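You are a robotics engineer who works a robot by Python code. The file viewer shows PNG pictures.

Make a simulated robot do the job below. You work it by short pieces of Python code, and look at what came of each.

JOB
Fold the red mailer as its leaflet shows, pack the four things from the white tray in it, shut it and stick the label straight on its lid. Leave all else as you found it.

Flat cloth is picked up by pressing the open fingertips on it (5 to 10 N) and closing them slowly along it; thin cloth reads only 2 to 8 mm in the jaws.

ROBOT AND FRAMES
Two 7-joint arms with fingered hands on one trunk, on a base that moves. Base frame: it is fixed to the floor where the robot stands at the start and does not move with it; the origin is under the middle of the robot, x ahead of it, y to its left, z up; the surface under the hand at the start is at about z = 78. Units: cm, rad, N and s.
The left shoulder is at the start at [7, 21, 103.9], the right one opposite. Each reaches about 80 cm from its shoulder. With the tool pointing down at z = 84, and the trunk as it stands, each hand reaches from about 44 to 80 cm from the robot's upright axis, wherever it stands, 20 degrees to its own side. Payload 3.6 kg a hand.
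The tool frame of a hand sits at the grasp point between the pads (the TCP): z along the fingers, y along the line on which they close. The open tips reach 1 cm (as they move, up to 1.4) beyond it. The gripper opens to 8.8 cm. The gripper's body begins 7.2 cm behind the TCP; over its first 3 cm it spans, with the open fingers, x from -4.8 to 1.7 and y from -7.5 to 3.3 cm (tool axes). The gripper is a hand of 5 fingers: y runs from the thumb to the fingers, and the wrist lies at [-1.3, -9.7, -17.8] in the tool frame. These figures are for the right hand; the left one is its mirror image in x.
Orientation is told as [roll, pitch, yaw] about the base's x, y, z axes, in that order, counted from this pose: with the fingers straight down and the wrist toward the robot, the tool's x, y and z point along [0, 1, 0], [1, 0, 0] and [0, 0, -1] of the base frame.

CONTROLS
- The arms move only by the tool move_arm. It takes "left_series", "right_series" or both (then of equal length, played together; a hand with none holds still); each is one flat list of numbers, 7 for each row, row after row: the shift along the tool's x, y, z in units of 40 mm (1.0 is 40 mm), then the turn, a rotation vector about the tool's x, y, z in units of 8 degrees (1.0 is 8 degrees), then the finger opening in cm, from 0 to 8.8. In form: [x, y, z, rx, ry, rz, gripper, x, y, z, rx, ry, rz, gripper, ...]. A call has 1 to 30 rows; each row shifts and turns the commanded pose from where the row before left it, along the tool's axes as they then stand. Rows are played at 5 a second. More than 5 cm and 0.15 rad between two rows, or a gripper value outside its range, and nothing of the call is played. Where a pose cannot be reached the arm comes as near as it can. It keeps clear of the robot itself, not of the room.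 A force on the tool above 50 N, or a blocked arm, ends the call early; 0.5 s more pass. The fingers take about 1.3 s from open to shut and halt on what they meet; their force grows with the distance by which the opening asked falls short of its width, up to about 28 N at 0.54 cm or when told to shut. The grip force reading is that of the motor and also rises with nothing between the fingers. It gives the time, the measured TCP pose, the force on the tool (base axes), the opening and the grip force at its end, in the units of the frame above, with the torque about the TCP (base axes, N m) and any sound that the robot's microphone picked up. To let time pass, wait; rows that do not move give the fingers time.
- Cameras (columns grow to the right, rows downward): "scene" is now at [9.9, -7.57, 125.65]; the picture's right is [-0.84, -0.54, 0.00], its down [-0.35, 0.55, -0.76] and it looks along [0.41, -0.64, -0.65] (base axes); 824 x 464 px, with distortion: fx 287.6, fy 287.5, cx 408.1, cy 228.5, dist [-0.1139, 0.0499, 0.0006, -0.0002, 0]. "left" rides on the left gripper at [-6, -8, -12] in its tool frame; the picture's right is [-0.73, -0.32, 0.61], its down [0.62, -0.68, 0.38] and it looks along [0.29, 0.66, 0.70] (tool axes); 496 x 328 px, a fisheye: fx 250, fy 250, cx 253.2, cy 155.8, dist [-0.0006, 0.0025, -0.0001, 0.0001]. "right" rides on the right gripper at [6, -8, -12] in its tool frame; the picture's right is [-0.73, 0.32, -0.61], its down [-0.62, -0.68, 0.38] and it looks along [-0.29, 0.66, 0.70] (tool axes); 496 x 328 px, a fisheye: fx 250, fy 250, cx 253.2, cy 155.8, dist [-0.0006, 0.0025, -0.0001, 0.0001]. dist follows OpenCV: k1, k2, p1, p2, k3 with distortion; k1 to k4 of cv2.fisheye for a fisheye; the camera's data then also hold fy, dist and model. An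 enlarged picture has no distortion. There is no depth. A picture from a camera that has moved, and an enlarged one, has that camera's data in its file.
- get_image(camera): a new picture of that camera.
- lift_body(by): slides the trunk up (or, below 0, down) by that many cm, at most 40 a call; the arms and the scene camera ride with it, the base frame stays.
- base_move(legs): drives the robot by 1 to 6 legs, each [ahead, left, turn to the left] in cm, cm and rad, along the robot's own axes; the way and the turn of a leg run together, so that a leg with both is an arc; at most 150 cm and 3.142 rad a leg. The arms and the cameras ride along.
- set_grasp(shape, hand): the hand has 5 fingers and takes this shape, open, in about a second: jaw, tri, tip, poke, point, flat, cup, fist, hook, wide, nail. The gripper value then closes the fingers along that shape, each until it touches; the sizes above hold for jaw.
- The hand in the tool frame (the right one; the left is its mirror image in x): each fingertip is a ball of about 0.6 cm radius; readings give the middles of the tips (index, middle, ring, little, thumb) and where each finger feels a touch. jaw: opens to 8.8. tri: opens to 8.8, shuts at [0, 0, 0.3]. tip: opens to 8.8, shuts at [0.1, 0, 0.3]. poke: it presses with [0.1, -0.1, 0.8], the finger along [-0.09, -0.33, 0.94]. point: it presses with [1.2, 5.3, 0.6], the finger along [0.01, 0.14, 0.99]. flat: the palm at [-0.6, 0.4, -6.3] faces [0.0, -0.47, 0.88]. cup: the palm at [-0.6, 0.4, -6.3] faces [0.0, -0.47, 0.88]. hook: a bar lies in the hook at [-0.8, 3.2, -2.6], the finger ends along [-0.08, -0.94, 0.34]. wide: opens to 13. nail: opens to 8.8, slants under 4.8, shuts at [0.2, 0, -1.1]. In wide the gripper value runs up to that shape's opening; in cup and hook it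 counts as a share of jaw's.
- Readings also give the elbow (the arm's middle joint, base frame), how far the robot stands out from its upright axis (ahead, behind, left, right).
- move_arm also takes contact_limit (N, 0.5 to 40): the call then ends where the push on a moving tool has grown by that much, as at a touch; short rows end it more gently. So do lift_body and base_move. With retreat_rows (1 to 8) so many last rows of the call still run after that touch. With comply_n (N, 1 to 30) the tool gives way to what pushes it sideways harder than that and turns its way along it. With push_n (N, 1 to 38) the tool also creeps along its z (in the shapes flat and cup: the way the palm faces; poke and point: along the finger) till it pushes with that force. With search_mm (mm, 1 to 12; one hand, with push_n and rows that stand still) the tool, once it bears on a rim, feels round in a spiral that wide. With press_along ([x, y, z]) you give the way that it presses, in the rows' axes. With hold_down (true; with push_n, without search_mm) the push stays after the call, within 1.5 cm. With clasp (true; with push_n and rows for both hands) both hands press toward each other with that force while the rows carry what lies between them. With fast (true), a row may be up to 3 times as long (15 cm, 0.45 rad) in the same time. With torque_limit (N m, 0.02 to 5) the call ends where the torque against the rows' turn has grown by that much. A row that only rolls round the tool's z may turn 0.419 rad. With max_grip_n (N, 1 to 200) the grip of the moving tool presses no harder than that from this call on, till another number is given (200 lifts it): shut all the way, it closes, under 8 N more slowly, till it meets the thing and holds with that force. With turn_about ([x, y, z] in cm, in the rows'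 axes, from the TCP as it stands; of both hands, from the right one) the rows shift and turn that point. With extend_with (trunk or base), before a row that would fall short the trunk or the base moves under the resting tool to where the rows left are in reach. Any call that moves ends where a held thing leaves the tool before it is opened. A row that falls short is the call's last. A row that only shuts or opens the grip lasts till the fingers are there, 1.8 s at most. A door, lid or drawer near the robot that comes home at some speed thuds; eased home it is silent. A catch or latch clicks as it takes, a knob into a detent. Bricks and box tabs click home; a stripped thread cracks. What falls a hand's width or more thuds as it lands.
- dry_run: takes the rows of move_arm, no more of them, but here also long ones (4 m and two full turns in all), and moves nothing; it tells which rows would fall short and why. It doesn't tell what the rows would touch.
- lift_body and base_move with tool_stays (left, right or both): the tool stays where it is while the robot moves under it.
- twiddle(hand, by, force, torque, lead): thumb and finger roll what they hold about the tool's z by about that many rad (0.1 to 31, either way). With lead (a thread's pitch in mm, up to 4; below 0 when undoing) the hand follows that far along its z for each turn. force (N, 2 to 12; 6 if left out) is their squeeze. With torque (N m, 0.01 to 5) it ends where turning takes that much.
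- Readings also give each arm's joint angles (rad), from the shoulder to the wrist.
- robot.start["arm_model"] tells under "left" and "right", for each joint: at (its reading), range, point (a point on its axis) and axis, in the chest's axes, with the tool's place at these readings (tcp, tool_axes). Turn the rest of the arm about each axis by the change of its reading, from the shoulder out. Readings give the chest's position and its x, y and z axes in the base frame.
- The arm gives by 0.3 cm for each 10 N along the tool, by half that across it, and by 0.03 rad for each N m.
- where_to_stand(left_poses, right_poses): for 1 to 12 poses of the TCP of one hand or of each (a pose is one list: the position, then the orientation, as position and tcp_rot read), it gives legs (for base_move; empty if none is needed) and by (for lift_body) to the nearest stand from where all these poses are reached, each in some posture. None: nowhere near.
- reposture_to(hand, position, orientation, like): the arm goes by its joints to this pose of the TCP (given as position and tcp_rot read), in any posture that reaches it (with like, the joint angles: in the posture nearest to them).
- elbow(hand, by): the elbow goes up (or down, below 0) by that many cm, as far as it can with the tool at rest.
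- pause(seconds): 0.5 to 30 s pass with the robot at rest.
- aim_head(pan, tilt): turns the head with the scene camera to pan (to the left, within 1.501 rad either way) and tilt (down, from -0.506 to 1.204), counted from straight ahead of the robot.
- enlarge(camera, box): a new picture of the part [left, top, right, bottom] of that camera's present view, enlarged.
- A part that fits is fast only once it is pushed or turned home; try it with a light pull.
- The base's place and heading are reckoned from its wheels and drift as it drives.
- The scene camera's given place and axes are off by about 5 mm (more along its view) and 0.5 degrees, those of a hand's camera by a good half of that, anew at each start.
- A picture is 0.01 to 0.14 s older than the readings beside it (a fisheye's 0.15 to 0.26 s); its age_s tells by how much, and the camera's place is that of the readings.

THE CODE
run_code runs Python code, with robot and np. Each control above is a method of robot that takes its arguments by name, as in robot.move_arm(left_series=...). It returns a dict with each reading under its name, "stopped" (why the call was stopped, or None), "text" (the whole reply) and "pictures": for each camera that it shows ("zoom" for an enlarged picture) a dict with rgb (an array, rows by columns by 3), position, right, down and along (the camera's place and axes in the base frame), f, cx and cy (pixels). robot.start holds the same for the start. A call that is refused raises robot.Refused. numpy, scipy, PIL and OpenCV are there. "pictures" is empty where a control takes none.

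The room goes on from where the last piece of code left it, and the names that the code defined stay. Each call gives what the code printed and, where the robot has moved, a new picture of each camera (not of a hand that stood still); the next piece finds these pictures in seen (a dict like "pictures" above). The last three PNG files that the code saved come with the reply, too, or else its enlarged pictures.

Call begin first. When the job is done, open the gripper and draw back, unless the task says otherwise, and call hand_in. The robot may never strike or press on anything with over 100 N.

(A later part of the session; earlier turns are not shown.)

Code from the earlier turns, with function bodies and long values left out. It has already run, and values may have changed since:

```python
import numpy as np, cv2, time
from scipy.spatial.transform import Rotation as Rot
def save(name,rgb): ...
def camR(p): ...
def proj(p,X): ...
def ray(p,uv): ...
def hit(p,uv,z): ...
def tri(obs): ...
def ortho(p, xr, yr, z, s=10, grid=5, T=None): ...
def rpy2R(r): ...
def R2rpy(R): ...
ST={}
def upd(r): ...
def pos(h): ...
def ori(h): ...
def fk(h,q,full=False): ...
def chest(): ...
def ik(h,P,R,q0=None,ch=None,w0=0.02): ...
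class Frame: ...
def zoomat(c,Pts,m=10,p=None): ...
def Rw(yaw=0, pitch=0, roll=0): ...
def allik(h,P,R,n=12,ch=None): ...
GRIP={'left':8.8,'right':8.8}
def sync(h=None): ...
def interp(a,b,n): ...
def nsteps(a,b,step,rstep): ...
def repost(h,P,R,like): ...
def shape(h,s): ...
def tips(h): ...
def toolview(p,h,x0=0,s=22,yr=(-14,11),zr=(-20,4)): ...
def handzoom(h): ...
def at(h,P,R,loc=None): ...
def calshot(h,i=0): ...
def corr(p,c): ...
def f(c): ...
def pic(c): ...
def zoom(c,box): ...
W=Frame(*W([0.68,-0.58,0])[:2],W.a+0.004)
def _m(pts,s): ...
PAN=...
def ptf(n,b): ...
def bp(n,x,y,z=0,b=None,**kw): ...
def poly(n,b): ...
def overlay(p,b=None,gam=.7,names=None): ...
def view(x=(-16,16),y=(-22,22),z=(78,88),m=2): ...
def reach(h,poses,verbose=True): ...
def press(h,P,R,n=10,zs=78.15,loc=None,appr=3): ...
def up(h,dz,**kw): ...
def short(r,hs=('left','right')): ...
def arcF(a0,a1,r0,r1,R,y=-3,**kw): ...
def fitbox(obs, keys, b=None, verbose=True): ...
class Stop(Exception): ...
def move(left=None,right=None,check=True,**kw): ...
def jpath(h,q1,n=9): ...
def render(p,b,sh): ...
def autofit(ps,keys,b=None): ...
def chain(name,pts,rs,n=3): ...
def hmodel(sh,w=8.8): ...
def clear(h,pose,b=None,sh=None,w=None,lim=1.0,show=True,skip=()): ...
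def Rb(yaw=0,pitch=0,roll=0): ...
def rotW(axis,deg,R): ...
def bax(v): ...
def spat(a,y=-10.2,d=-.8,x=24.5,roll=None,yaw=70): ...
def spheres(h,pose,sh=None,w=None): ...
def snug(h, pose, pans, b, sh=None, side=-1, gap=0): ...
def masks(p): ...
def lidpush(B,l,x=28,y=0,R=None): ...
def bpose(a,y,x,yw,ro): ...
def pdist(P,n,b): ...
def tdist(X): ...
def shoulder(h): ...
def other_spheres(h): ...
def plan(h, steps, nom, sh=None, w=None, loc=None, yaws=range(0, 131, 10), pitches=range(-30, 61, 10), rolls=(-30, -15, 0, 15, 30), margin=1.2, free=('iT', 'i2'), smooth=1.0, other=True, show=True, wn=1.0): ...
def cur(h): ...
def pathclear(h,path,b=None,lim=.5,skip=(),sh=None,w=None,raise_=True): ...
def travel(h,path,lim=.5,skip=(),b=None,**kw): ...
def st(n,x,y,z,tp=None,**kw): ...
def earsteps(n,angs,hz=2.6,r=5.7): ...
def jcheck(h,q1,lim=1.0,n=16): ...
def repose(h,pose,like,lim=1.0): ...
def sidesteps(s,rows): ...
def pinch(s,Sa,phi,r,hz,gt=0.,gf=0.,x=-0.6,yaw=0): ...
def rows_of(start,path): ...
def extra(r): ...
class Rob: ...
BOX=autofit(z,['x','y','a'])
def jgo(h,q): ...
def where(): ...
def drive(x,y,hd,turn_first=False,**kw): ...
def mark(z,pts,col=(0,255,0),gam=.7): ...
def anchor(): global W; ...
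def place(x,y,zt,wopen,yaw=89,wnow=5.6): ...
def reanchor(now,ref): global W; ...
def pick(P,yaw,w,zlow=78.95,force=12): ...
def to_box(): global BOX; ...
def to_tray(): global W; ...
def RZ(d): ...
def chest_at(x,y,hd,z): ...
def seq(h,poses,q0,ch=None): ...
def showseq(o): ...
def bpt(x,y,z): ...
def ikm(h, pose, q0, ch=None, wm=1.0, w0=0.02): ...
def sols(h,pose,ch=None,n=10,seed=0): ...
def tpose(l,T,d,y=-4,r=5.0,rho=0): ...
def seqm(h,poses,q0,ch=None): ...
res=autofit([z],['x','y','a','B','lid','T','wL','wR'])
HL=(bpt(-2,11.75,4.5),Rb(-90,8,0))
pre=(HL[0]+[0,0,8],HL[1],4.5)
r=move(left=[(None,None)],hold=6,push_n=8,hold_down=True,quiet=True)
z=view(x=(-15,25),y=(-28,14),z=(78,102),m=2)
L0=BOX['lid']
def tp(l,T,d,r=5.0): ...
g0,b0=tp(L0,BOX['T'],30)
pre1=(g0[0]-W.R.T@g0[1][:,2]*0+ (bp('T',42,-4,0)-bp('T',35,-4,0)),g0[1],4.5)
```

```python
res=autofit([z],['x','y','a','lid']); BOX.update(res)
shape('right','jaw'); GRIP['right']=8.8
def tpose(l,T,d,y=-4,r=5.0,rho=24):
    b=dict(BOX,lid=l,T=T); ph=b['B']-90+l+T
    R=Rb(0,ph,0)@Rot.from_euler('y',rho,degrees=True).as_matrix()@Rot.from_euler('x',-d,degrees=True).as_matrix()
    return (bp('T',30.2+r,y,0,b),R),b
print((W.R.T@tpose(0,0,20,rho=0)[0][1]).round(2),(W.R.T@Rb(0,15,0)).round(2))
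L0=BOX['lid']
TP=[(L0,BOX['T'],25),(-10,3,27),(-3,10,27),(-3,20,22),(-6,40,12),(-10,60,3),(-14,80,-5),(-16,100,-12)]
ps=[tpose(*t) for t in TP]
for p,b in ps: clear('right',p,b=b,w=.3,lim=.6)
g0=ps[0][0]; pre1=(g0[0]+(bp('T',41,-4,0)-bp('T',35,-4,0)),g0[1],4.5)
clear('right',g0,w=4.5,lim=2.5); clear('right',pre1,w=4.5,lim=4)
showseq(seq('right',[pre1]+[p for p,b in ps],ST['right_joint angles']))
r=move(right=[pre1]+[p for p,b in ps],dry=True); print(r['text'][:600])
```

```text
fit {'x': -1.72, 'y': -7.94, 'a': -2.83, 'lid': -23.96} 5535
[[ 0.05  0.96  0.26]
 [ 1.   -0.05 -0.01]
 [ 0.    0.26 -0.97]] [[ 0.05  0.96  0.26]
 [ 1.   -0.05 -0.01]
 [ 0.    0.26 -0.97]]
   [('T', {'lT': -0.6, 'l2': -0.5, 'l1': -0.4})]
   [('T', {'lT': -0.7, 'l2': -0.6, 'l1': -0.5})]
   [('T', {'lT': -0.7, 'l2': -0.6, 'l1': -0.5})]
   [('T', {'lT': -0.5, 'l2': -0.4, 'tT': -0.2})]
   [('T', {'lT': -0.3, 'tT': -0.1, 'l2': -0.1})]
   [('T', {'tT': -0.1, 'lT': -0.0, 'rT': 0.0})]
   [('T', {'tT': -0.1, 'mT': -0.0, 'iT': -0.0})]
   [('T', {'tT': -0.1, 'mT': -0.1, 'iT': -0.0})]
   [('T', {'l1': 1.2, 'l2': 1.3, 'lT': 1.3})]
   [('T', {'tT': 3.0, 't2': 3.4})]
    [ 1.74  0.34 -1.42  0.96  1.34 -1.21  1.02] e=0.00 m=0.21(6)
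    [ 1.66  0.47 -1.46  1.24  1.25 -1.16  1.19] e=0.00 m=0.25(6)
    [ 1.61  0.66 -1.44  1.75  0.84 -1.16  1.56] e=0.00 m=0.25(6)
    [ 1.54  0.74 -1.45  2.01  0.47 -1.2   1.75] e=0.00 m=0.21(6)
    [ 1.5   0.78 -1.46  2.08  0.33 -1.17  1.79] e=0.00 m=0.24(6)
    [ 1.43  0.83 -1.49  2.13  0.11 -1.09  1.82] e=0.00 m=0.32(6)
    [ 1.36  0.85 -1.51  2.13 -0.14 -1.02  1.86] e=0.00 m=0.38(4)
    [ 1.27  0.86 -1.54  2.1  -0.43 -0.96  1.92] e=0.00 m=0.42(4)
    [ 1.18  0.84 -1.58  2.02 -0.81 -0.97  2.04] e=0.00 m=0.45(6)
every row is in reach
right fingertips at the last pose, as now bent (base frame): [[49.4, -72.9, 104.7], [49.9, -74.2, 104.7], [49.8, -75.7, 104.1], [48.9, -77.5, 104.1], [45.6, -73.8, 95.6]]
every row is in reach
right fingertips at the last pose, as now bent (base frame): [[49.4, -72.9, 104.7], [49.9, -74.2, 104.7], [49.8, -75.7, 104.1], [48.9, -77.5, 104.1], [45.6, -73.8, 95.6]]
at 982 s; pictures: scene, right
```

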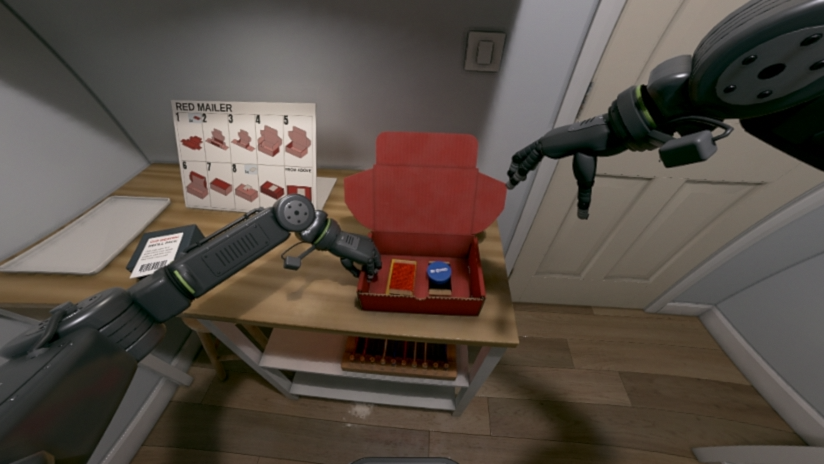

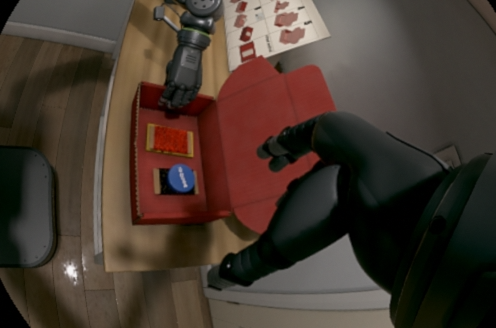

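```python
mid=(np.array([6,-16,112.]),g0[1],5.0)
r=travel('right',[mid,(pre1[0],pre1[1],5.0)],lim=1.0,quiet=True)
r=move(right=[g0],step=1.0,contact_limit=4,quiet=True); short(r); print(ST['right_joint angles'])
z=view(x=(-15,25),y=(-28,14),z=(78,106),m=2); save('o.png',overlay(z))
```

```text
L tip=[-3.83  3.03 81.88] F=[ 0.2 -0.1  7.4] w=0.02 g=17.3 T=[[-0.52, 0.16, 0.37], [0.92, 0.2, 0.26], [2.38, 0.19, -0.05], [3.58, 0.4, -1.11], [-0.08, -0.67, 0.22]] | R tip=[ 18.86 -12.96 102.66] F=[ 0.1  0.4 -0.7] w=4.98 g=0.1 |   
[1.813, 0.473, -1.723, 1.271, 1.412, -1.028, 1.255]
at 990 s; pictures: scene, right, o.png
```

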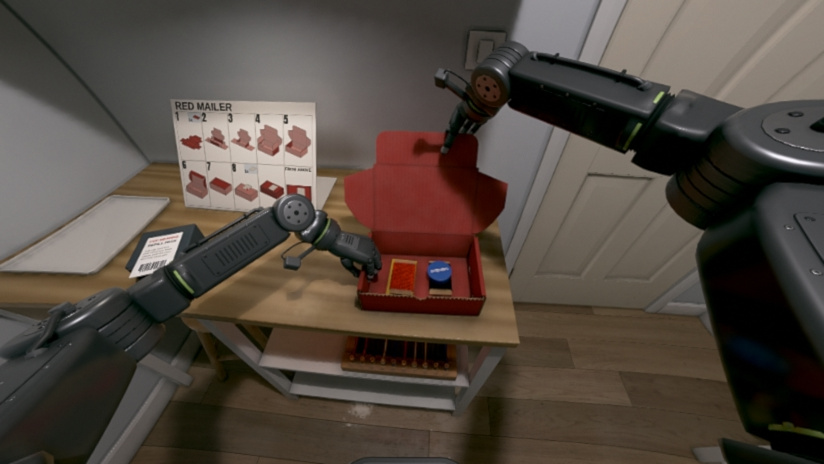

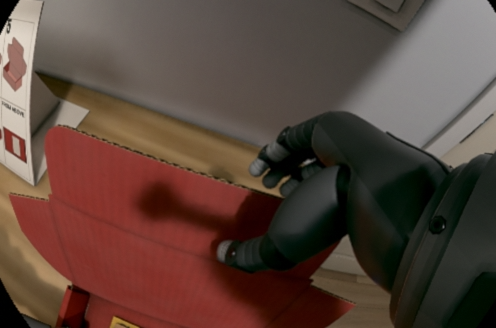

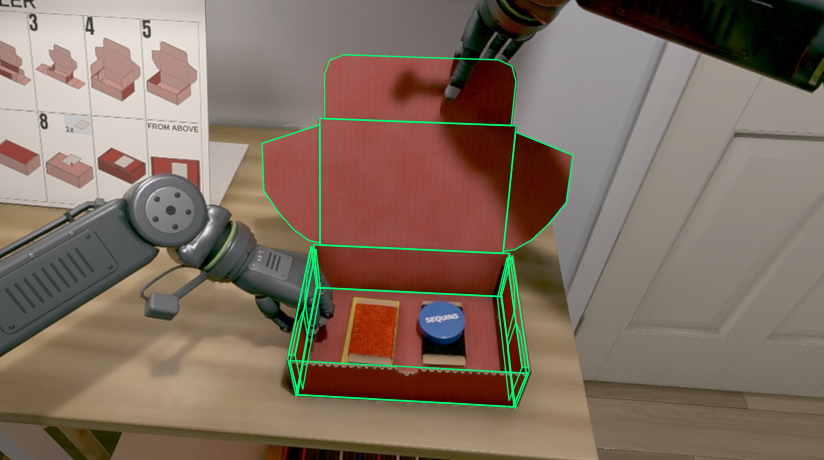

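```python
r=move(right=[(None,None,0.0)],hold=8,max_grip_n=22,quiet=True); short(r)
for (p,b),t in list(zip(ps,TP))[1:5]:
    r=move(right=[p],step=1.0,contact_limit=20,quiet=True); print(t); short(r,('right',)); print('   L',np.round(np.array(ST['left_ft_force'])@W.R,1))
    if r['stopped']: break
z=view(x=(-15,25),y=(-28,14),z=(78,106),m=2); save('o.png',overlay(z,b))
```

```text
L tip=[-3.84  3.03 81.92] F=[ 0.3 -0.3  7.9] w=0.03 g=18.4 T=[[-0.59, 0.24, 0.37], [1.0, 0.22, 0.25], [2.25, 0.26, 0.06], [3.64, 0.36, -1.05], [0.0, -0.69, 0.3]] | R tip=[ 15.76 -12.44 102.9 ] F=[-1.2  1.9 -0.3] w=0.03 g=21.8 T=[[0.42, -0.29, 0.12], [-0.79, -0.22, -0.01], [-2.61, -0.27, 0.0], [-3.6, 0.52, -1.07], [-0.05, -0.71, 0.29]] |   
(-10, 3, 27)
R tip=[ 11.17 -12.37 104.59] F=[-0.6  0.4  2.8] w=0.00 g=22.3 T=[[0.37, -0.38, 0.09], [-0.9, -0.13, -0.04], [-2.34, -0.14, -0.17], [-3.65, 0.32, -1.23], [0.01, -0.69, 0.27]] |   
   L [ 0.9 -0.4  7.8]
(-3, 10, 27)
R tip=[  8.34 -12.3  105.18] F=[-1.2 -1.3  2.4] w=0.00 g=21.8 T=[[0.32, -0.29, 0.05], [-0.89, -0.25, 0.03], [-2.23, -0.2, -0.15], [-4.24, 1.32, -3.62], [-0.01, -0.77, 0.25]] |   
   L [1.4 1.  7.6]
(-3, 20, 22)
R tip=[  7.36 -12.15 105.14] F=[-0.7 -1.9  4.2] w=0.00 g=21.5 T=[[0.53, 0.54, -1.69], [-0.84, -0.2, 0.01], [-2.22, -0.27, -0.17], [-3.67, 0.2, -1.07], [0.03, -0.62, 0.24]] |   
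   L [1.  1.4 6.9]
(-6, 40, 12)
R tip=[  6.85 -11.89 104.94] F=[-0.1 -1.6  9.7] w=0.00 g=22.1 T=[[0.6, 0.62, -1.7], [-0.9, -0.18, 0.03], [-2.17, -0.21, -0.26], [-3.55, 0.1, -1.1], [0.19, -0.49, 0.28]] |   
   L [ 1.4  1.  10.2]
at 1000 s; pictures: scene, right, o.png
```

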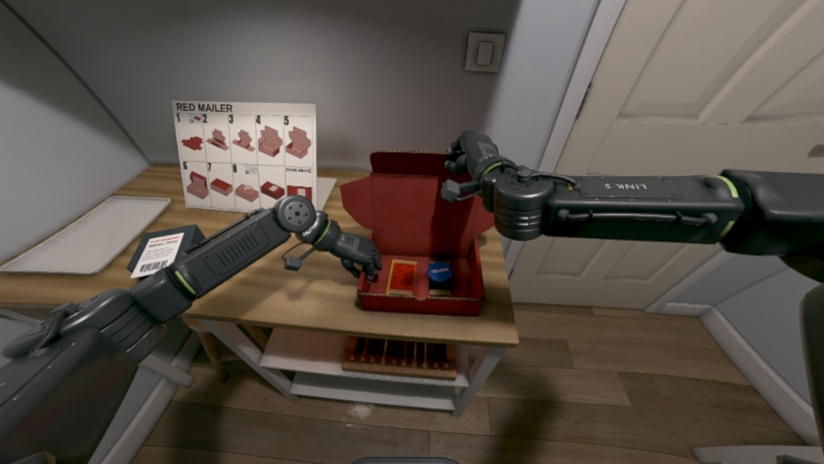

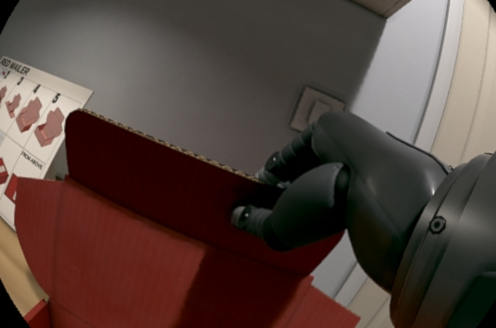

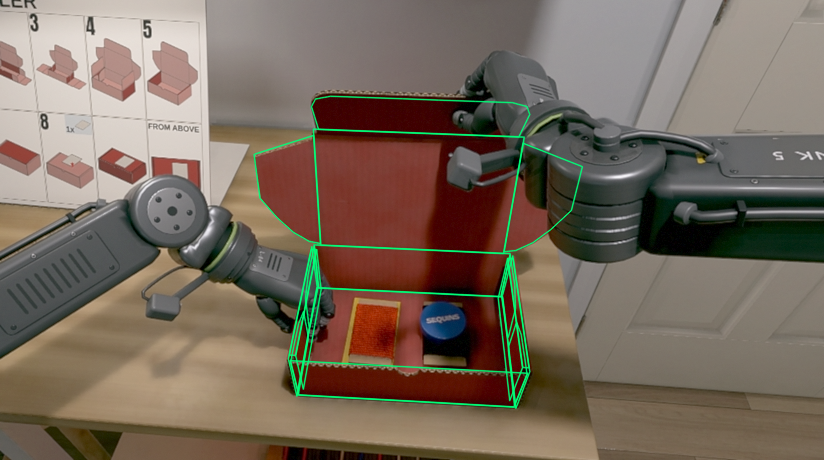

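```python
for (p,b),t in list(zip(ps,TP))[5:]:
    print(pathclear('right',[p],b=b,lim=1.5,skip=('T',),raise_=False))
    r=move(right=[p],step=1.0,contact_limit=15,quiet=True); print(t); short(r,('right',)); print('   L',np.round(np.array(ST['left_ft_force'])@W.R,1),np.round(np.array(ST['right_ft_torque'])@W.R,2))
    if r['stopped']: break
z=view(x=(-15,25),y=(-28,14),z=(78,106),m=2); save('o.png',overlay(z,b))
pl=pic('left'); save('l.png',overlay(pl,b))
```

```text
{}
(-10, 60, 3)
R tip=[  6.83 -11.91 103.72] F=[ 1.3  0.3 10.5] w=0.09 g=21.9 T=[[0.58, -0.08, 0.33], [-0.85, -0.07, 0.14], [-2.34, -0.11, -0.1], [-3.6, -0.1, -1.12], [0.11, -0.37, 0.18]] |   
   L [ 1.9 -0.2  8. ] [-0.07 -0.07  0.08]
{}
(-14, 80, -5)
R tip=[  6.96 -11.97 102.11] F=[1.  0.3 7.6] w=0.00 g=22.1 T=[[0.5, -0.19, 0.34], [-1.15, -0.19, 0.3], [-2.24, -0.17, -0.08], None, [0.0, -0.47, 0.12]] |   
   L [1.2 0.2 8.3] [-0.02 -0.05  0.01]
{}
(-16, 100, -12)
R tip=[  6.85 -11.93 100.61] F=[1.4 2.7 9.2] w=0.00 g=21.6 T=[[0.53, -0.11, 0.36], [-0.98, -0.03, 0.43], [-2.29, -0.13, -0.1], None, [0.03, -0.54, 0.12]] |   
   L [-0.1 -0.   8.1] [-0.   -0.19  0.  ]
at 1004 s; pictures: scene, right, o.png, l.png
```

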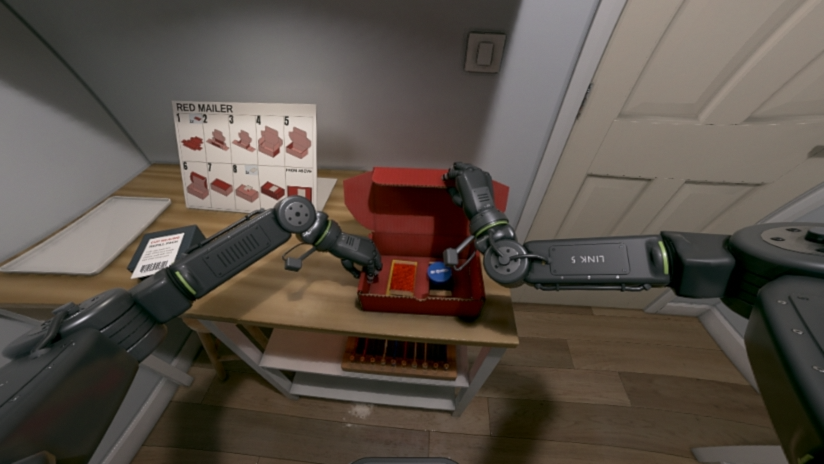

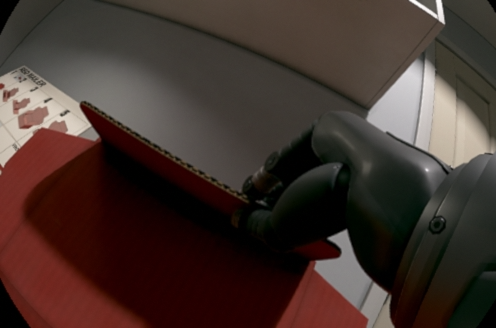

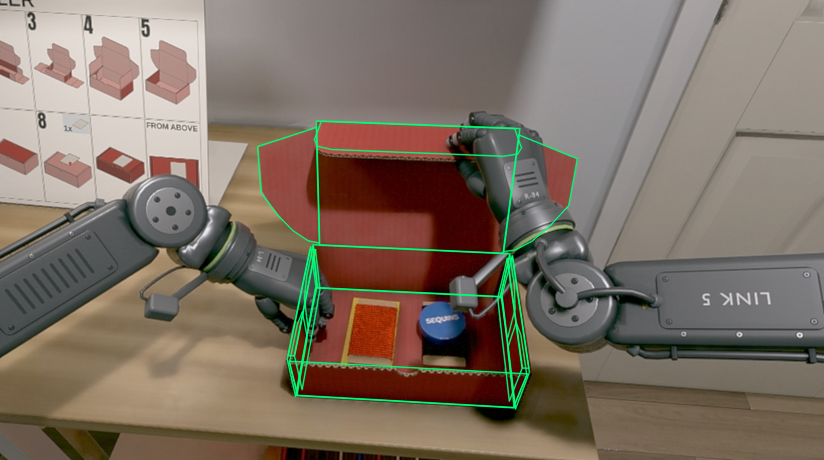

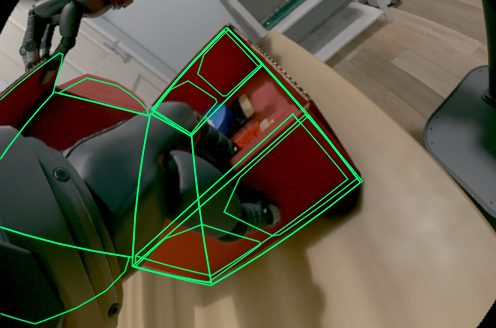

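```python
for T_ in (90,80,70,60):
    p,b=tpose(-16,T_,-3)
    r=move(right=[p],step=1.0,quiet=True); F=np.array(ST['right_ft_force'])@W.R; print(T_,F.round(1),np.round(np.array(ST['right_ft_torque'])@W.R,2))
    if F[2]<1.2: break
r=move(right=[(None,None,4.5)],hold=4,quiet=True); short(r,('right',))
d=bp('T',37,0,0,b)-bp('T',31,0,0,b); d/=np.linalg.norm(d)
up('right',d*7,quiet=True)
z=view(x=(-15,25),y=(-28,14),z=(78,106),m=2); save('o.png',overlay(z,b))
```

```text
90 [-0.   1.6  3.2] [-0.04 -0.06 -0.01]
80 [1.1 4.2 2.9] [-0.04 -0.04 -0.02]
70 [0.9 3.6 0.7] [ 0.02 -0.02 -0.03]
R tip=[ 10.   -12.08 104.6 ] F=[-0.1 -0.1  0. ] w=4.43 g=0.1 |
at 1010 s; pictures: scene, right, o.png
```

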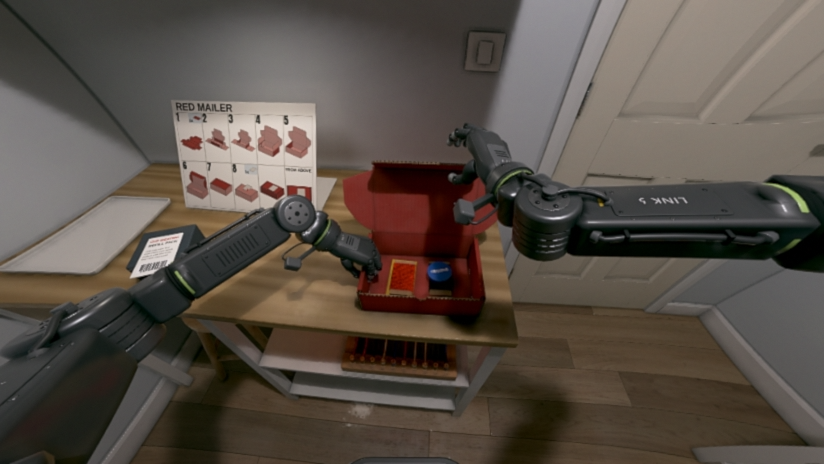

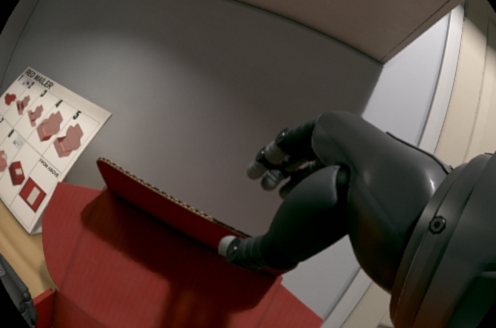

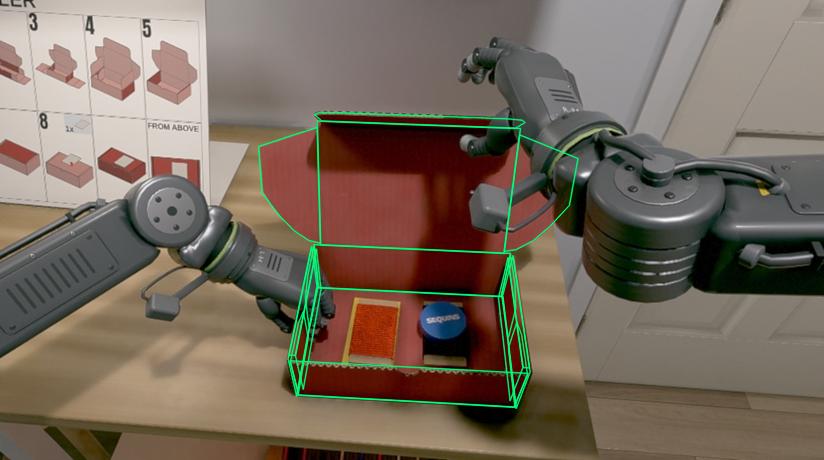

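```python
BOX.update(lid=-16,T=70)
def Rx(d): return Rot.from_euler('x',d,degrees=True).as_matrix()
def Ry(d): return Rot.from_euler('y',d,degrees=True).as_matrix()
def wpose(h,l,w,d,rho,u=9.3,r=4.9,b0=None):
    s=-1 if h=='right' else 1; n='wR' if s<0 else 'wL'
    b=dict(b0 or BOX,lid=l); b[n]=w; Rp,t=ptf(n,b)
    zt=-s*Rp[:,1]; yt=-Rp[:,2]; xt=np.cross(yt,zt); R=np.c_[xt,yt,zt]@Ry(s*rho)@Rx(-d)
    return (bp(n,15.15+u,s*(11.05+r),0,b),W.R@R),b
print((W.R.T@wpose('right',-16,0,0,30)[0][1]).round(2))
WP=[(-16,3,25),(-6,12,25),(0,25,20),(0,45,10),(-3,65,0),(-6,85,-10),(-10,105,-18),(-14,128,-22)]
def mincl(h,pose,b,skip=(),w=.3,sh=None):
    X,r_,nm=spheres(h,pose,sh,w); best=(9,)
    for n in PAN:
        if n in skip: continue
        d=pdist(X,n,b)-r_; i=d.argmin()
        if d[i]<best[0]: best=(round(float(d[i]),1),n,nm[i])
    o='left' if h=='right' else 'right'; Xo,ro,no=spheres(o,cur(o)); D=np.linalg.norm(X[:,None]-Xo[None],axis=2)-r_[:,None]-ro[None]
    if D.min()<best[0]: best=(round(float(D.min()),1),'other',nm[D.min(1).argmin()])
    d=tdist(X)-r_
    if d.min()<best[0]: best=(round(float(d.min()),1),'table',nm[d.argmin()])
    return best
for rho in (0,20,35,50):
    pw=[wpose('right',l,w,d,rho) for l,w,d in WP]; P_=[p for p,b in pw]
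    print('rho',rho,[mincl('right',p,b,skip=('wR',)) for p,b in pw])
    for q in sols('right',P_[4],n=6):
        o=seqm('right',P_[4::-1],q)[::-1]+seqm('right',P_[5:],q)
        print('   ',q.round(1),'e',[round(float(x[1]),1) for x in o],'m',[round(float(x[2]),2) for x in o],'q6',[round(float(x[0][5]),1) for x in o])
```

```text
[[ 0.33  0.93 -0.14]
 [ 0.48 -0.05  0.87]
 [ 0.81 -0.36 -0.47]]
rho 0 [(3.6, 'lid', 'tT'), (3.6, 'lid', 'tT'), (3.7, 'lid', 'tT'), (3.8, 'lid', 'tT'), (3.9, 'lid', 'mT'), (3.8, 'lid', 'mT'), (3.7, 'lid', 'mT'), (2.7, 'lid', 'tT')]
    [ 0.   0.  -0.3  2.2 -0.7 -0.9  2.1] e [0.0, 0.0, 0.0, 0.0, 0.0, 0.0, 0.0, 1.9] m [0.66, 0.49, 0.4, 0.33, 0.32, 0.31, 0.14, 0.0] q6 [-0.6, -0.6, -0.6, -0.8, -0.9, -1.1, -1.3, -1.4]
    [ 0.1  0.1 -0.3  2.2  2.5  1.  -1. ] e [0.0, 0.0, 0.0, 0.0, 0.0, 0.0, 0.0, 1.9] m [0.2, 0.16, 0.21, 0.24, 0.32, 0.3, 0.14, 0.0] q6 [0.4, 0.7, 0.9, 1.0, 1.0, 1.1, 1.3, 1.4]
rho 20 [(3.7, 'lid', 'tT'), (3.7, 'lid', 'tT'), (3.7, 'lid', 'tT'), (3.8, 'lid', 'tT'), (3.8, 'lid', 'iT'), (3.7, 'lid', 'iT'), (3.6, 'lid', 'iT'), (2.7, 'lid', 'tT')]
    [ 0.2 -0.1 -0.2  2.2 -0.5 -1.3  1.6] e [0.0, 0.0, 0.0, 0.0, 0.0, 0.0, 2.3, 8.2] m [0.43, 0.44, 0.34, 0.27, 0.11, 0.01, 0.0, 0.0] q6 [-1.0, -1.0, -1.0, -1.1, -1.3, -1.4, -1.4, -1.4]
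    [ 0.2 -0.2 -0.2  2.2  2.6  1.3 -1.6] e [0.4, 0.5, 1.2, 1.1, 0.0, 0.0, 2.3, 8.2] m [0.0, 0.0, 0.0, 0.0, 0.13, 0.01, 0.0, 0.0] q6 [0.3, 0.7, 1.1, 1.2, 1.3, 1.4, 1.4, 1.4]
rho 35 [(3.7, 'lid', 'tT'), (3.7, 'lid', 'tT'), (3.8, 'lid', 'tT'), (3.9, 'lid', 'iT'), (3.7, 'lid', 'iT'), (3.6, 'lid', 'iT'), (3.5, 'lid', 'iT'), (2.6, 'T', 't0')]
    [ 2.1  0.6 -2.4  2.2 -2.4  1.4  0.2] e [0.0, 0.0, 2.1, 0.0, 0.0, 0.0, 0.0, 0.0] m [0.51, 0.12, 0.0, 0.07, 0.06, 0.12, 0.1, 0.0] q6 [0.9, 0.9, 1.1, 1.3, 1.4, 1.3, 1.3, 1.4]
    [ 2.2  0.4 -2.6  2.2  0.8 -1.2 -2.8] e [2.7, 2.8, 1.9, 0.0, 0.0, 0.0, 0.0, 0.0] m [0.0, 0.0, 0.0, 0.0, 0.0, 0.06, 0.09, 0.0] q6 [-0.2, -0.7, -1.1, -1.2, -1.2, -1.2, -1.3, -1.4]
rho 50 [(3.8, 'lid', 'tT'), (3.8, 'lid', 'tT'), (3.8, 'lid', 'tT'), (3.8, 'lid', 'iT'), (3.3, 'T', 't0'), (2.4, 'T', 't0'), (1.7, 'T', 't0'), (0.9, 'T', 't0')]
    [ 2.2  0.5 -2.4  2.1 -2.1  1.3 -0.1] e [0.0, 0.0, 0.0, 0.0, 0.0, 0.0, 0.0, 0.0] m [0.64, 0.19, 0.09, 0.13, 0.15, 0.17, 0.13, 0.0] q6 [0.7, 0.9, 1.1, 1.3, 1.3, 1.2, 1.3, 1.4]
    [ 2.1  0.6 -2.2  2.1  1.  -1.4  2.9] e [0.0, 0.0, 0.0, 0.0, 0.0, 1.3, 2.2, 3.9] m [0.45, 0.45, 0.28, 0.06, 0.03, 0.0, 0.0, 0.0] q6 [-0.6, -0.8, -1.1, -1.4, -1.4, -1.4, -1.2, -1.4]
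at 1010 s; pictures: none, as the robot has not moved
```

```python
WP=[(-16,3,25),(-6,12,25),(0,25,20),(0,45,10),(-3,65,0),(-6,85,-10),(-10,105,-18),(-14,130,-22)]
qs=np.array([0,0,-.3,2.2,-.7,-.9,2.1]); HLc=cur('left')
for stand in [(-52,-5,0,106),(-57,-5,0,112),(-57,1,0,112),(-52,1,0,112),(-57,1,0,107),(-57,3,-8,110)]:
  ch=chest_at(*stand)
  ql,e=ikm('left',HLc,ST['left_joint angles'],ch); print(stand,'left',ql.round(2),round(e,2))
  for rho in (-10,0,10):
    P_=[wpose('right',l,w,d,rho)[0] for l,w,d in WP]
    o=seqm('right',P_[4::-1],qs,ch)[::-1]+seqm('right',P_[5:],qs,ch)
    print('   ',rho,'e',round(float(max(x[1] for x in o)),1),'m',[round(float(x[2]),2) for x in o],'q6',[round(float(x[0][5]),1) for x in o],o[-1][0].round(2))
```

```text
(-52, -5, 0, 106) left [ 1.34  0.79 -1.48  1.68  2.02 -0.97 -0.96] 0.0
    -10 e 0.9 m [0.57, 0.41, 0.33, 0.27, 0.27, 0.33, 0.17, 0.0] q6 [-0.7, -0.7, -0.7, -0.8, -0.9, -1.1, -1.2, -1.4] [ 0.39 -0.4  -0.4   1.64 -1.68 -1.41  2.33]
    0 e 3.9 m [0.46, 0.4, 0.29, 0.22, 0.22, 0.19, 0.07, 0.0] q6 [-1.0, -0.9, -0.8, -1.0, -1.1, -1.2, -1.3, -1.4] [ 0.39 -0.4  -0.35  1.71 -1.55 -1.41  2.2 ]
    10 e 7.3 m [0.44, 0.4, 0.27, 0.2, 0.11, 0.04, 0.0, 0.0] q6 [-1.0, -1.0, -1.0, -1.2, -1.3, -1.4, -1.4, -1.4] [ 0.4  -0.4  -0.3   1.75 -1.44 -1.41  2.11]
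(-57, -5, 0, 112) left [ 1.28  0.64 -1.54  1.35  2.11 -0.97 -1.21] 0.0
    -10 e 0.0 m [0.65, 0.51, 0.51, 0.55, 0.44, 0.41, 0.24, 0.0] q6 [-0.4, -0.5, -0.5, -0.6, -0.7, -1.0, -1.2, -1.4] [ 0.51 -0.4  -0.3   1.28 -1.68 -1.41  2.59]
    0 e 2.3 m [0.85, 0.69, 0.58, 0.5, 0.45, 0.32, 0.16, 0.0] q6 [-0.6, -0.6, -0.6, -0.7, -0.9, -1.1, -1.3, -1.4] [ 0.51 -0.4  -0.27  1.37 -1.54 -1.41  2.44]
    10 e 5.1 m [0.57, 0.66, 0.55, 0.46, 0.32, 0.17, 0.05, 0.0] q6 [-0.8, -0.7, -0.8, -0.9, -1.1, -1.2, -1.4, -1.4] [ 0.52 -0.4  -0.21  1.42 -1.42 -1.41  2.32]
(-57, 1, 0, 112) left [ 1.23  0.5  -1.44  1.32  1.96 -0.97 -1.07] 0.0
    -10 e 0.0 m [0.68, 0.58, 0.61, 0.57, 0.5, 0.44, 0.33, 0.09] q6 [-0.2, -0.3, -0.4, -0.5, -0.6, -0.9, -1.1, -1.3] [ 0.45 -0.31 -0.24  1.44 -1.61 -1.31  2.52]
    0 e 0.0 m [0.9, 0.75, 0.62, 0.51, 0.47, 0.39, 0.23, 0.02] q6 [-0.5, -0.4, -0.5, -0.7, -0.9, -1.0, -1.2, -1.4] [ 0.5  -0.38 -0.18  1.45 -1.53 -1.38  2.36]
    10 e 2.0 m [0.55, 0.71, 0.59, 0.47, 0.37, 0.22, 0.1, 0.0] q6 [-0.9, -0.7, -0.7, -0.9, -1.0, -1.2, -1.3, -1.4] [ 0.54 -0.4  -0.11  1.48 -1.42 -1.41  2.23]
(-52, 1, 0, 112) left [ 1.1   0.6  -1.33  1.59  1.76 -0.97 -0.88] 0.0
    -10 e 0.0 m [0.67, 0.55, 0.48, 0.39, 0.35, 0.38, 0.32, 0.08] q6 [-0.2, -0.4, -0.4, -0.5, -0.7, -0.9, -1.1, -1.3] [ 0.29 -0.32 -0.29  1.66 -1.64 -1.31  2.44]
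    0 e 0.0 m [0.73, 0.55, 0.43, 0.33, 0.29, 0.32, 0.21, 0.01] q6 [-0.5, -0.5, -0.5, -0.7, -0.9, -1.0, -1.2, -1.4] [ 0.34 -0.4  -0.24  1.68 -1.56 -1.39  2.28]
    10 e 2.6 m [0.53, 0.53, 0.4, 0.29, 0.25, 0.19, 0.08, 0.0] q6 [-0.9, -0.7, -0.7, -0.9, -1.1, -1.2, -1.3, -1.4] [ 0.36 -0.4  -0.19  1.72 -1.44 -1.41  2.15]
(-57, 1, 0, 107) left [ 1.37  0.53 -1.52  1.38  2.05 -0.97 -1.01] 0.0
    -10 e 0.0 m [0.87, 0.68, 0.57, 0.47, 0.44, 0.44, 0.28, 0.07] q6 [-0.5, -0.5, -0.5, -0.6, -0.8, -1.0, -1.1, -1.3] [ 0.51 -0.33 -0.24  1.52 -1.58 -1.33  2.37]
    0 e 0.0 m [0.58, 0.68, 0.54, 0.43, 0.39, 0.29, 0.16, 0.0] q6 [-0.8, -0.7, -0.7, -0.8, -1.0, -1.1, -1.3, -1.4] [ 0.58 -0.4  -0.18  1.52 -1.51 -1.41  2.23]
    10 e 3.3 m [0.43, 0.47, 0.52, 0.38, 0.22, 0.11, 0.04, 0.0] q6 [-1.0, -0.9, -0.9, -1.0, -1.2, -1.3, -1.4, -1.4] [ 0.6  -0.4  -0.11  1.55 -1.4  -1.41  2.11]
(-57, 3, -8, 110) left [ 1.17  0.69 -1.33  1.5   1.85 -0.97 -0.91] 0.0
    -10 e 0.0 m [0.99, 0.72, 0.71, 0.65, 0.48, 0.44, 0.32, 0.06] q6 [-0.4, -0.3, -0.4, -0.5, -0.7, -0.9, -1.1, -1.3] [ 0.53 -0.34 -0.36  1.35 -1.54 -1.33  2.51]
    0 e 0.0 m [0.79, 0.86, 0.72, 0.6, 0.53, 0.36, 0.2, 0.0] q6 [-0.6, -0.5, -0.5, -0.7, -0.9, -1.0, -1.2, -1.4] [ 0.59 -0.4  -0.3   1.35 -1.44 -1.41  2.36]
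    10 e 2.9 m [0.49, 0.66, 0.69, 0.53, 0.34, 0.19, 0.07, 0.0] q6 [-0.9, -0.7, -0.7, -0.9, -1.1, -1.2, -1.3, -1.4] [ 0.61 -0.4  -0.23  1.4  -1.33 -1.41  2.23]
at 1010 s; pictures: none, as the robot has not moved
```

```python
print(cur('right')[0],ST['right_joint angles'])
r=travel('right',[(np.array([-8,-26,104.]),Rb(35,60,0))],lim=1.0,quiet=True)
r=move(left=[(None,None,4.5)],hold=4,quiet=True); short(r,('left',))
drive(-57,4,0,tool_stays='left')
print(W.inv(pos('left')),ST['left_joint angles'],ST['right_joint angles'])
upd(robot.aim_head(pan=-0.2,tilt=0.75))
z=view(x=(-15,25),y=(-28,14),z=(78,106),m=2); save('o.png',overlay(z))
res=autofit([z],['x','y','a','lid','T'])
```

```text
[  2.65595815 -12.16120111 107.28818665] [1.829, 0.89, -1.888, 2.306, 0.017, -1.089, 2.025]
L tip=[-3.9   0.72 81.72] F=[ 0.3 -0.4  0.3] w=4.44 g=0.1 |   
at [-57.1   4.4   0.6] 
[-2.95153889  3.51786912 81.68      ] [1.037, 0.36, -1.124, 1.262, 1.66, -1.138, -0.993] [1.67, 1.707, -1.986, 2.484, -1.14, -0.393, 2.452]
fit {'x': -1.65, 'y': -8.09, 'a': -2.99, 'lid': -16.36, 'T': 72.84} 5050
at 1020 s; pictures: scene, right, left, o.png
```

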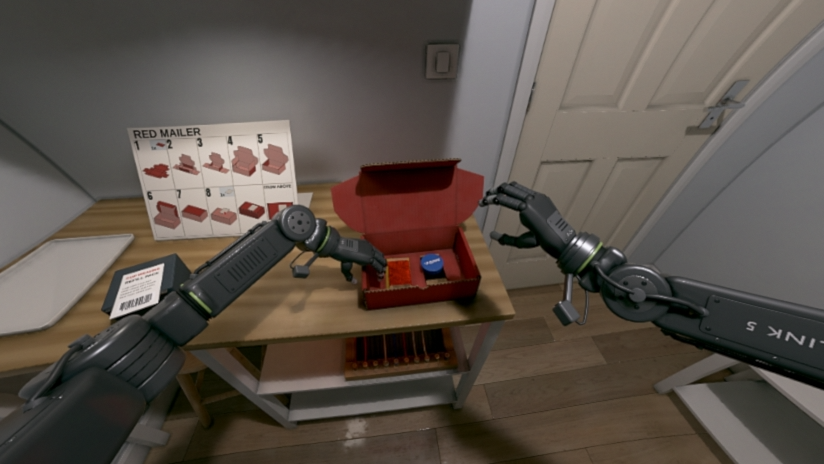

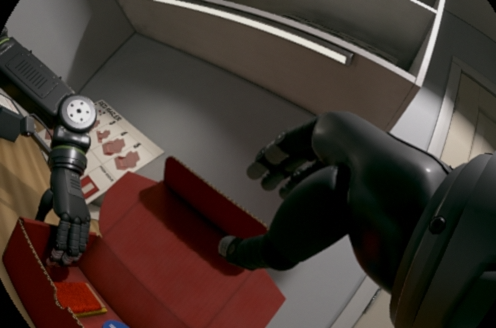

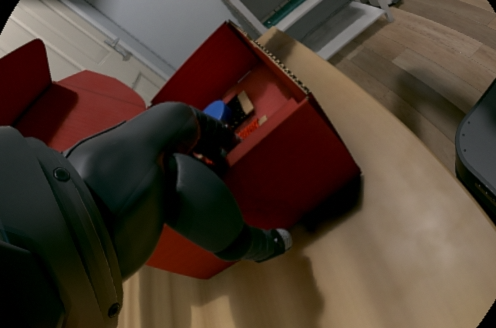

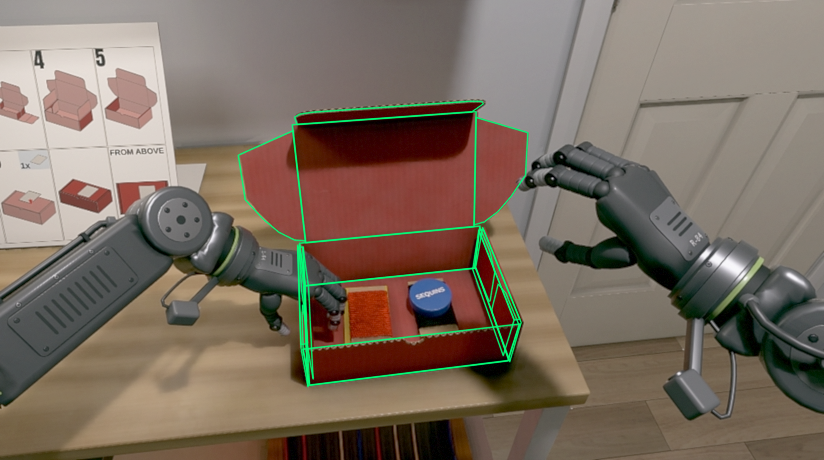

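```python
BOX.update(res)
r=move(left=[(bpt(-1.7,11.8,4.3),None)],quiet=True)
r=move(left=[(None,None,0.0)],hold=8,max_grip_n=18,quiet=True)
r=move(left=[(None,None)],hold=6,push_n=8,hold_down=True,quiet=True); short(r,('left',))
RHO=-6
WP=[(BOX['lid'],3,25),(-6,12,25),(0,25,20),(0,45,10),(-3,65,0),(-6,85,-10),(-10,105,-18),(-14,128,-22)]
pw=[wpose('right',l,w,d,RHO) for l,w,d in WP]
print([mincl('right',p,b,skip=('wR',)) for p,b in pw])
g0=pw[0][0]; pre=(g0[0]+bp('wR',24,-24,0)-bp('wR',24,-16,0),g0[1])
o=seqm('right',[p for p,b in pw][4::-1]+[pre],qs); showseq(o); qpre=o[-1][0]
print(jcheck('right',qpre,lim=3)[0]); jpath('right',qpre)
```

```text
L tip=[-3.64  3.22 81.98] F=[-0.7  0.6  6.9] w=0.24 g=17.9 T=[[-0.63, 0.38, 0.31], [0.87, 0.27, 0.31], [2.17, 0.26, -0.13], [3.58, 0.19, -1.03], [-0.05, -0.62, 0.26]] |   
[(3.6, 'lid', 'tT'), (3.6, 'lid', 'tT'), (3.7, 'lid', 'tT'), (3.8, 'lid', 'tT'), (3.8, 'lid', 'mT'), (3.7, 'lid', 'mT'), (3.6, 'lid', 'mT'), (2.7, 'lid', 'tT')]
    [ 0.11  0.22 -0.06  2.02 -0.45 -0.72  2.2 ] e=0.00 m=0.49(4)
    [ 0.09  0.42 -0.06  1.96 -0.21 -0.53  2.25] e=0.00 m=0.55(4)
    [ 0.15  0.67 -0.15  1.85  0.05 -0.37  2.3 ] e=0.00 m=0.67(4)
    [ 0.35  0.92 -0.42  1.72  0.37 -0.28  2.32] e=0.00 m=0.69(7)
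    [ 0.53  0.89 -0.47  1.52  1.32 -0.43  1.48] e=0.00 m=0.98(6)
    [ 0.47  0.89 -0.24  1.35  1.67 -0.6   1.04] e=0.00 m=0.82(6)
{'wR': (2.5, 'tT')}
[-13. -17. 104.] [-29. -29. 105.] [-51. -47. 111.]
[ -7. -20. 104.] [-25. -30. 106.] [-48. -47. 111.]
[ -2. -23. 104.] [-21. -30. 107.] [-45. -47. 111.]
[  2. -25. 104.] [-17. -31. 108.] [-42. -46. 110.]
[  5. -26. 103.] [-14. -31. 108.] [-39. -45. 108.]
[  7. -27. 101.] [-11. -33. 108.] [-38. -44. 105.]
[  9. -28.  99.] [ -9. -35. 106.] [-37. -43. 102.]
[  9. -30.  97.] [ -8. -39. 103.] [-37. -42.  99.]
[  8. -33.  94.] [ -9. -43.  98.] [-38. -40.  96.]
at 1026 s; pictures: scene, left
```

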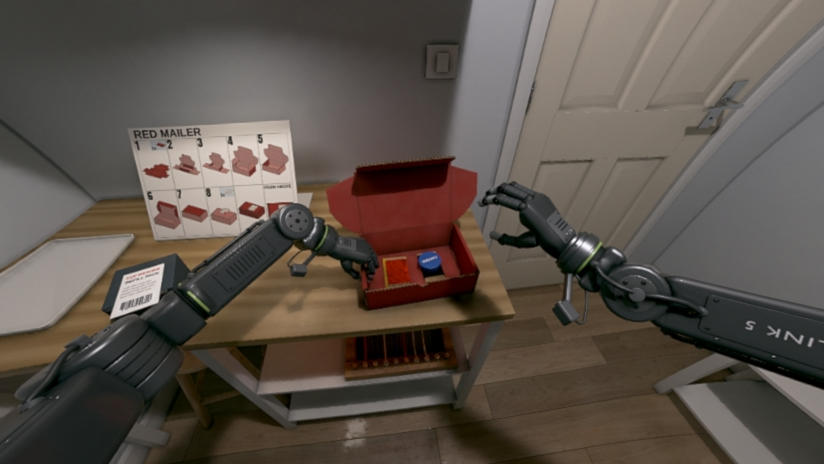

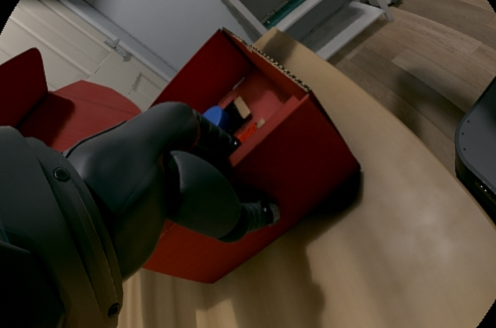

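```python
z=view(x=(-15,25),y=(-28,14),z=(78,106),m=2)
res=autofit([z],['x','y','a','lid','T','wR']); BOX.update(res); save('o.png',overlay(z))
WP[0]=(BOX['lid'],BOX['wR'],25)
pw=[wpose('right',l,w,d,RHO) for l,w,d in WP]
g0=pw[0][0]; pre=(g0[0]+bp('wR',24,-23,0)-bp('wR',24,-16,0),g0[1])
pp=(pre[0]+[-8,-2,1],pre[1])
repose('right',pp,qpre,lim=2.5); print(ST['right_joint angles'])
r=move(right=[pre]+[p for p,b in pw],dry=True); 
r=travel('right',[(pre[0],pre[1],5.0)],lim=1.0,quiet=True)
clear('right',g0,w=5,lim=2)
```

```text
fit {'x': -1.17, 'y': -7.7, 'a': -0.44, 'lid': -15.58, 'T': 71.44, 'wR': -6.99} 4807
[ 0.37  0.87 -0.06  1.33  1.92 -0.86  0.75] 0.0 {}
R tip=[  6.47 -33.15  93.84] F=[-0.4 -0.1 -0.3] w=4.45 g=0.0 |   
[0.361, 0.878, -0.061, 1.337, 1.936, -0.853, 0.752]
[0.361, 0.878, -0.061, 1.337, 1.936, -0.853, 0.752]
every row is in reach
right fingertips at the last pose, as now bent (base frame): [[46.3, -79.7, 96.2], [45.9, -79.8, 94.9], [45.2, -79.8, 93.6], [43.9, -79.7, 92.7], [47.9, -74.4, 95.1]]
   [('wR', {'lT': 1.7, 'l2': 1.9, 'tT': 1.9})]
at 1031 s; pictures: scene, right, o.png
```

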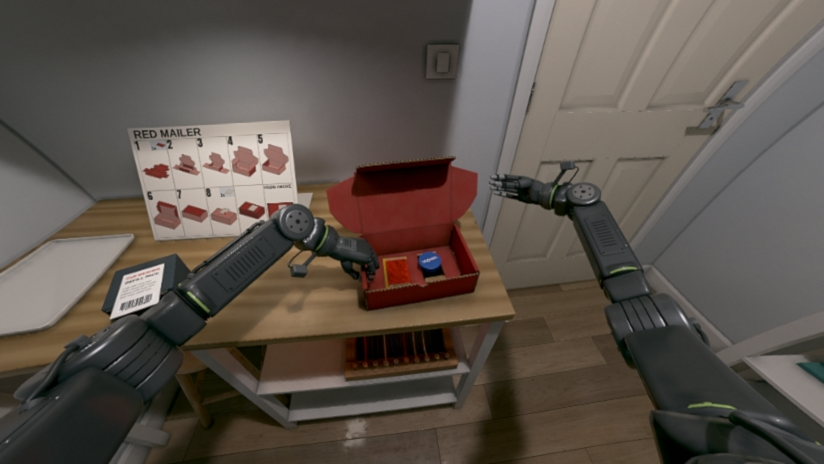

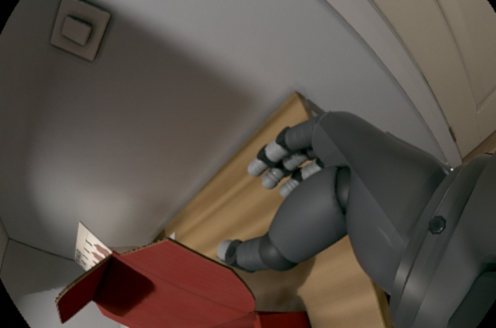

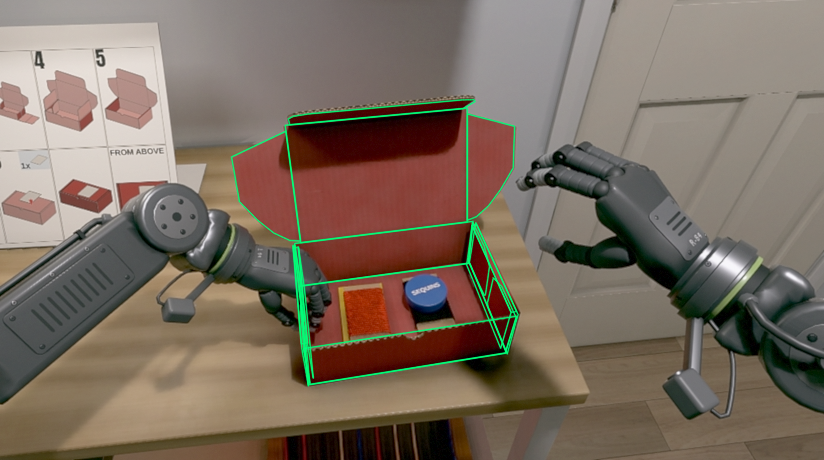

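```python
WP[0]=(BOX['lid'],0,25); BOX['wR']=0
pw=[wpose('right',l,w,d,RHO,u=9.6) for l,w,d in WP]
r=move(right=[pw[0][0]],step=1.0,contact_limit=4,quiet=True); short(r,('right',))
assert not r['stopped']
r=move(right=[(None,None,0.0)],hold=8,max_grip_n=22,quiet=True); short(r,('right',))
def FW(h): return np.round(np.array(ST[h+'_ft_force'])@W.R,1)
for (p,b),t in list(zip(pw,WP))[1:5]:
    r=move(right=[p],step=1.0,contact_limit=15,quiet=True); print(t); short(r,('right',)); print('   L',FW('left'),ST['right_joint angles'])
    if r['stopped']: break
z=view(x=(-15,25),y=(-28,14),z=(78,106),m=2); save('o.png',overlay(z,b))
```

```text
R tip=[ 13.1  -24.82  93.79] F=[-0.5  0.4  0.7] w=4.93 g=0.1 |   
R tip=[ 10.57 -23.68  94.84] F=[ 0.7  1.7 -0.1] w=0.00 g=22.0 T=[[0.52, -0.31, 0.22], [-0.81, -0.32, 0.21], [-2.26, -0.29, -0.07], [-3.55, -0.09, -0.95], [0.2, -0.62, 0.29]] |   
(-6, 12, 25)
R tip=[  8.01 -23.51  95.41] F=[ 0.4 -1.  -0.2] w=0.00 g=21.4 T=[[0.41, -0.24, 0.19], [-0.49, -0.28, 0.26], [-2.37, -0.41, -0.09], [-3.51, -0.25, -0.95], [0.07, -0.58, 0.28]] |   
   L [-1.  -0.1  8. ] [0.326, 0.724, -0.208, 1.677, 0.848, -0.4, 1.646]
(0, 25, 20)
R tip=[  5.98 -23.32  95.53] F=[ 1.1 -1.4  2.2] w=0.00 g=21.9 T=[[0.58, -0.25, 0.17], [-0.66, -0.2, 0.2], [-2.28, -0.42, -0.17], [-3.61, -0.31, -1.09], [0.13, -0.64, 0.19]] |   
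   L [-1.6 -0.7  8. ] [0.18, 0.492, -0.014, 1.806, 0.494, -0.405, 1.696]
(0, 45, 10)
R tip=[  4.67 -22.32  95.73] F=[ 0.7 -3.8  2.8] w=0.00 g=21.8 T=[[0.51, -0.24, 0.29], [-0.82, -0.32, 0.23], [-2.28, -0.29, 0.06], [-3.55, -0.31, -0.98], [0.2, -0.48, 0.16]] |   
   L [-0.8  0.8  7.4] [0.138, 0.204, 0.103, 1.923, 0.161, -0.518, 1.688]
(-3, 65, 0)
R tip=[  4.28 -20.95  95.92] F=[ 0.5 -2.3  1.5] w=0.00 g=22.4 T=[[0.42, -0.21, 0.31], [-0.82, -0.16, 0.29], [-2.34, -0.38, -0.01], [-3.58, -0.29, -0.97], [-0.02, -0.52, 0.22]] |   
   L [-1.7  1.5  7.9] [0.143, 0.04, 0.066, 1.991, -0.271, -0.635, 1.854]
at 1043 s; pictures: scene, right, o.png
```

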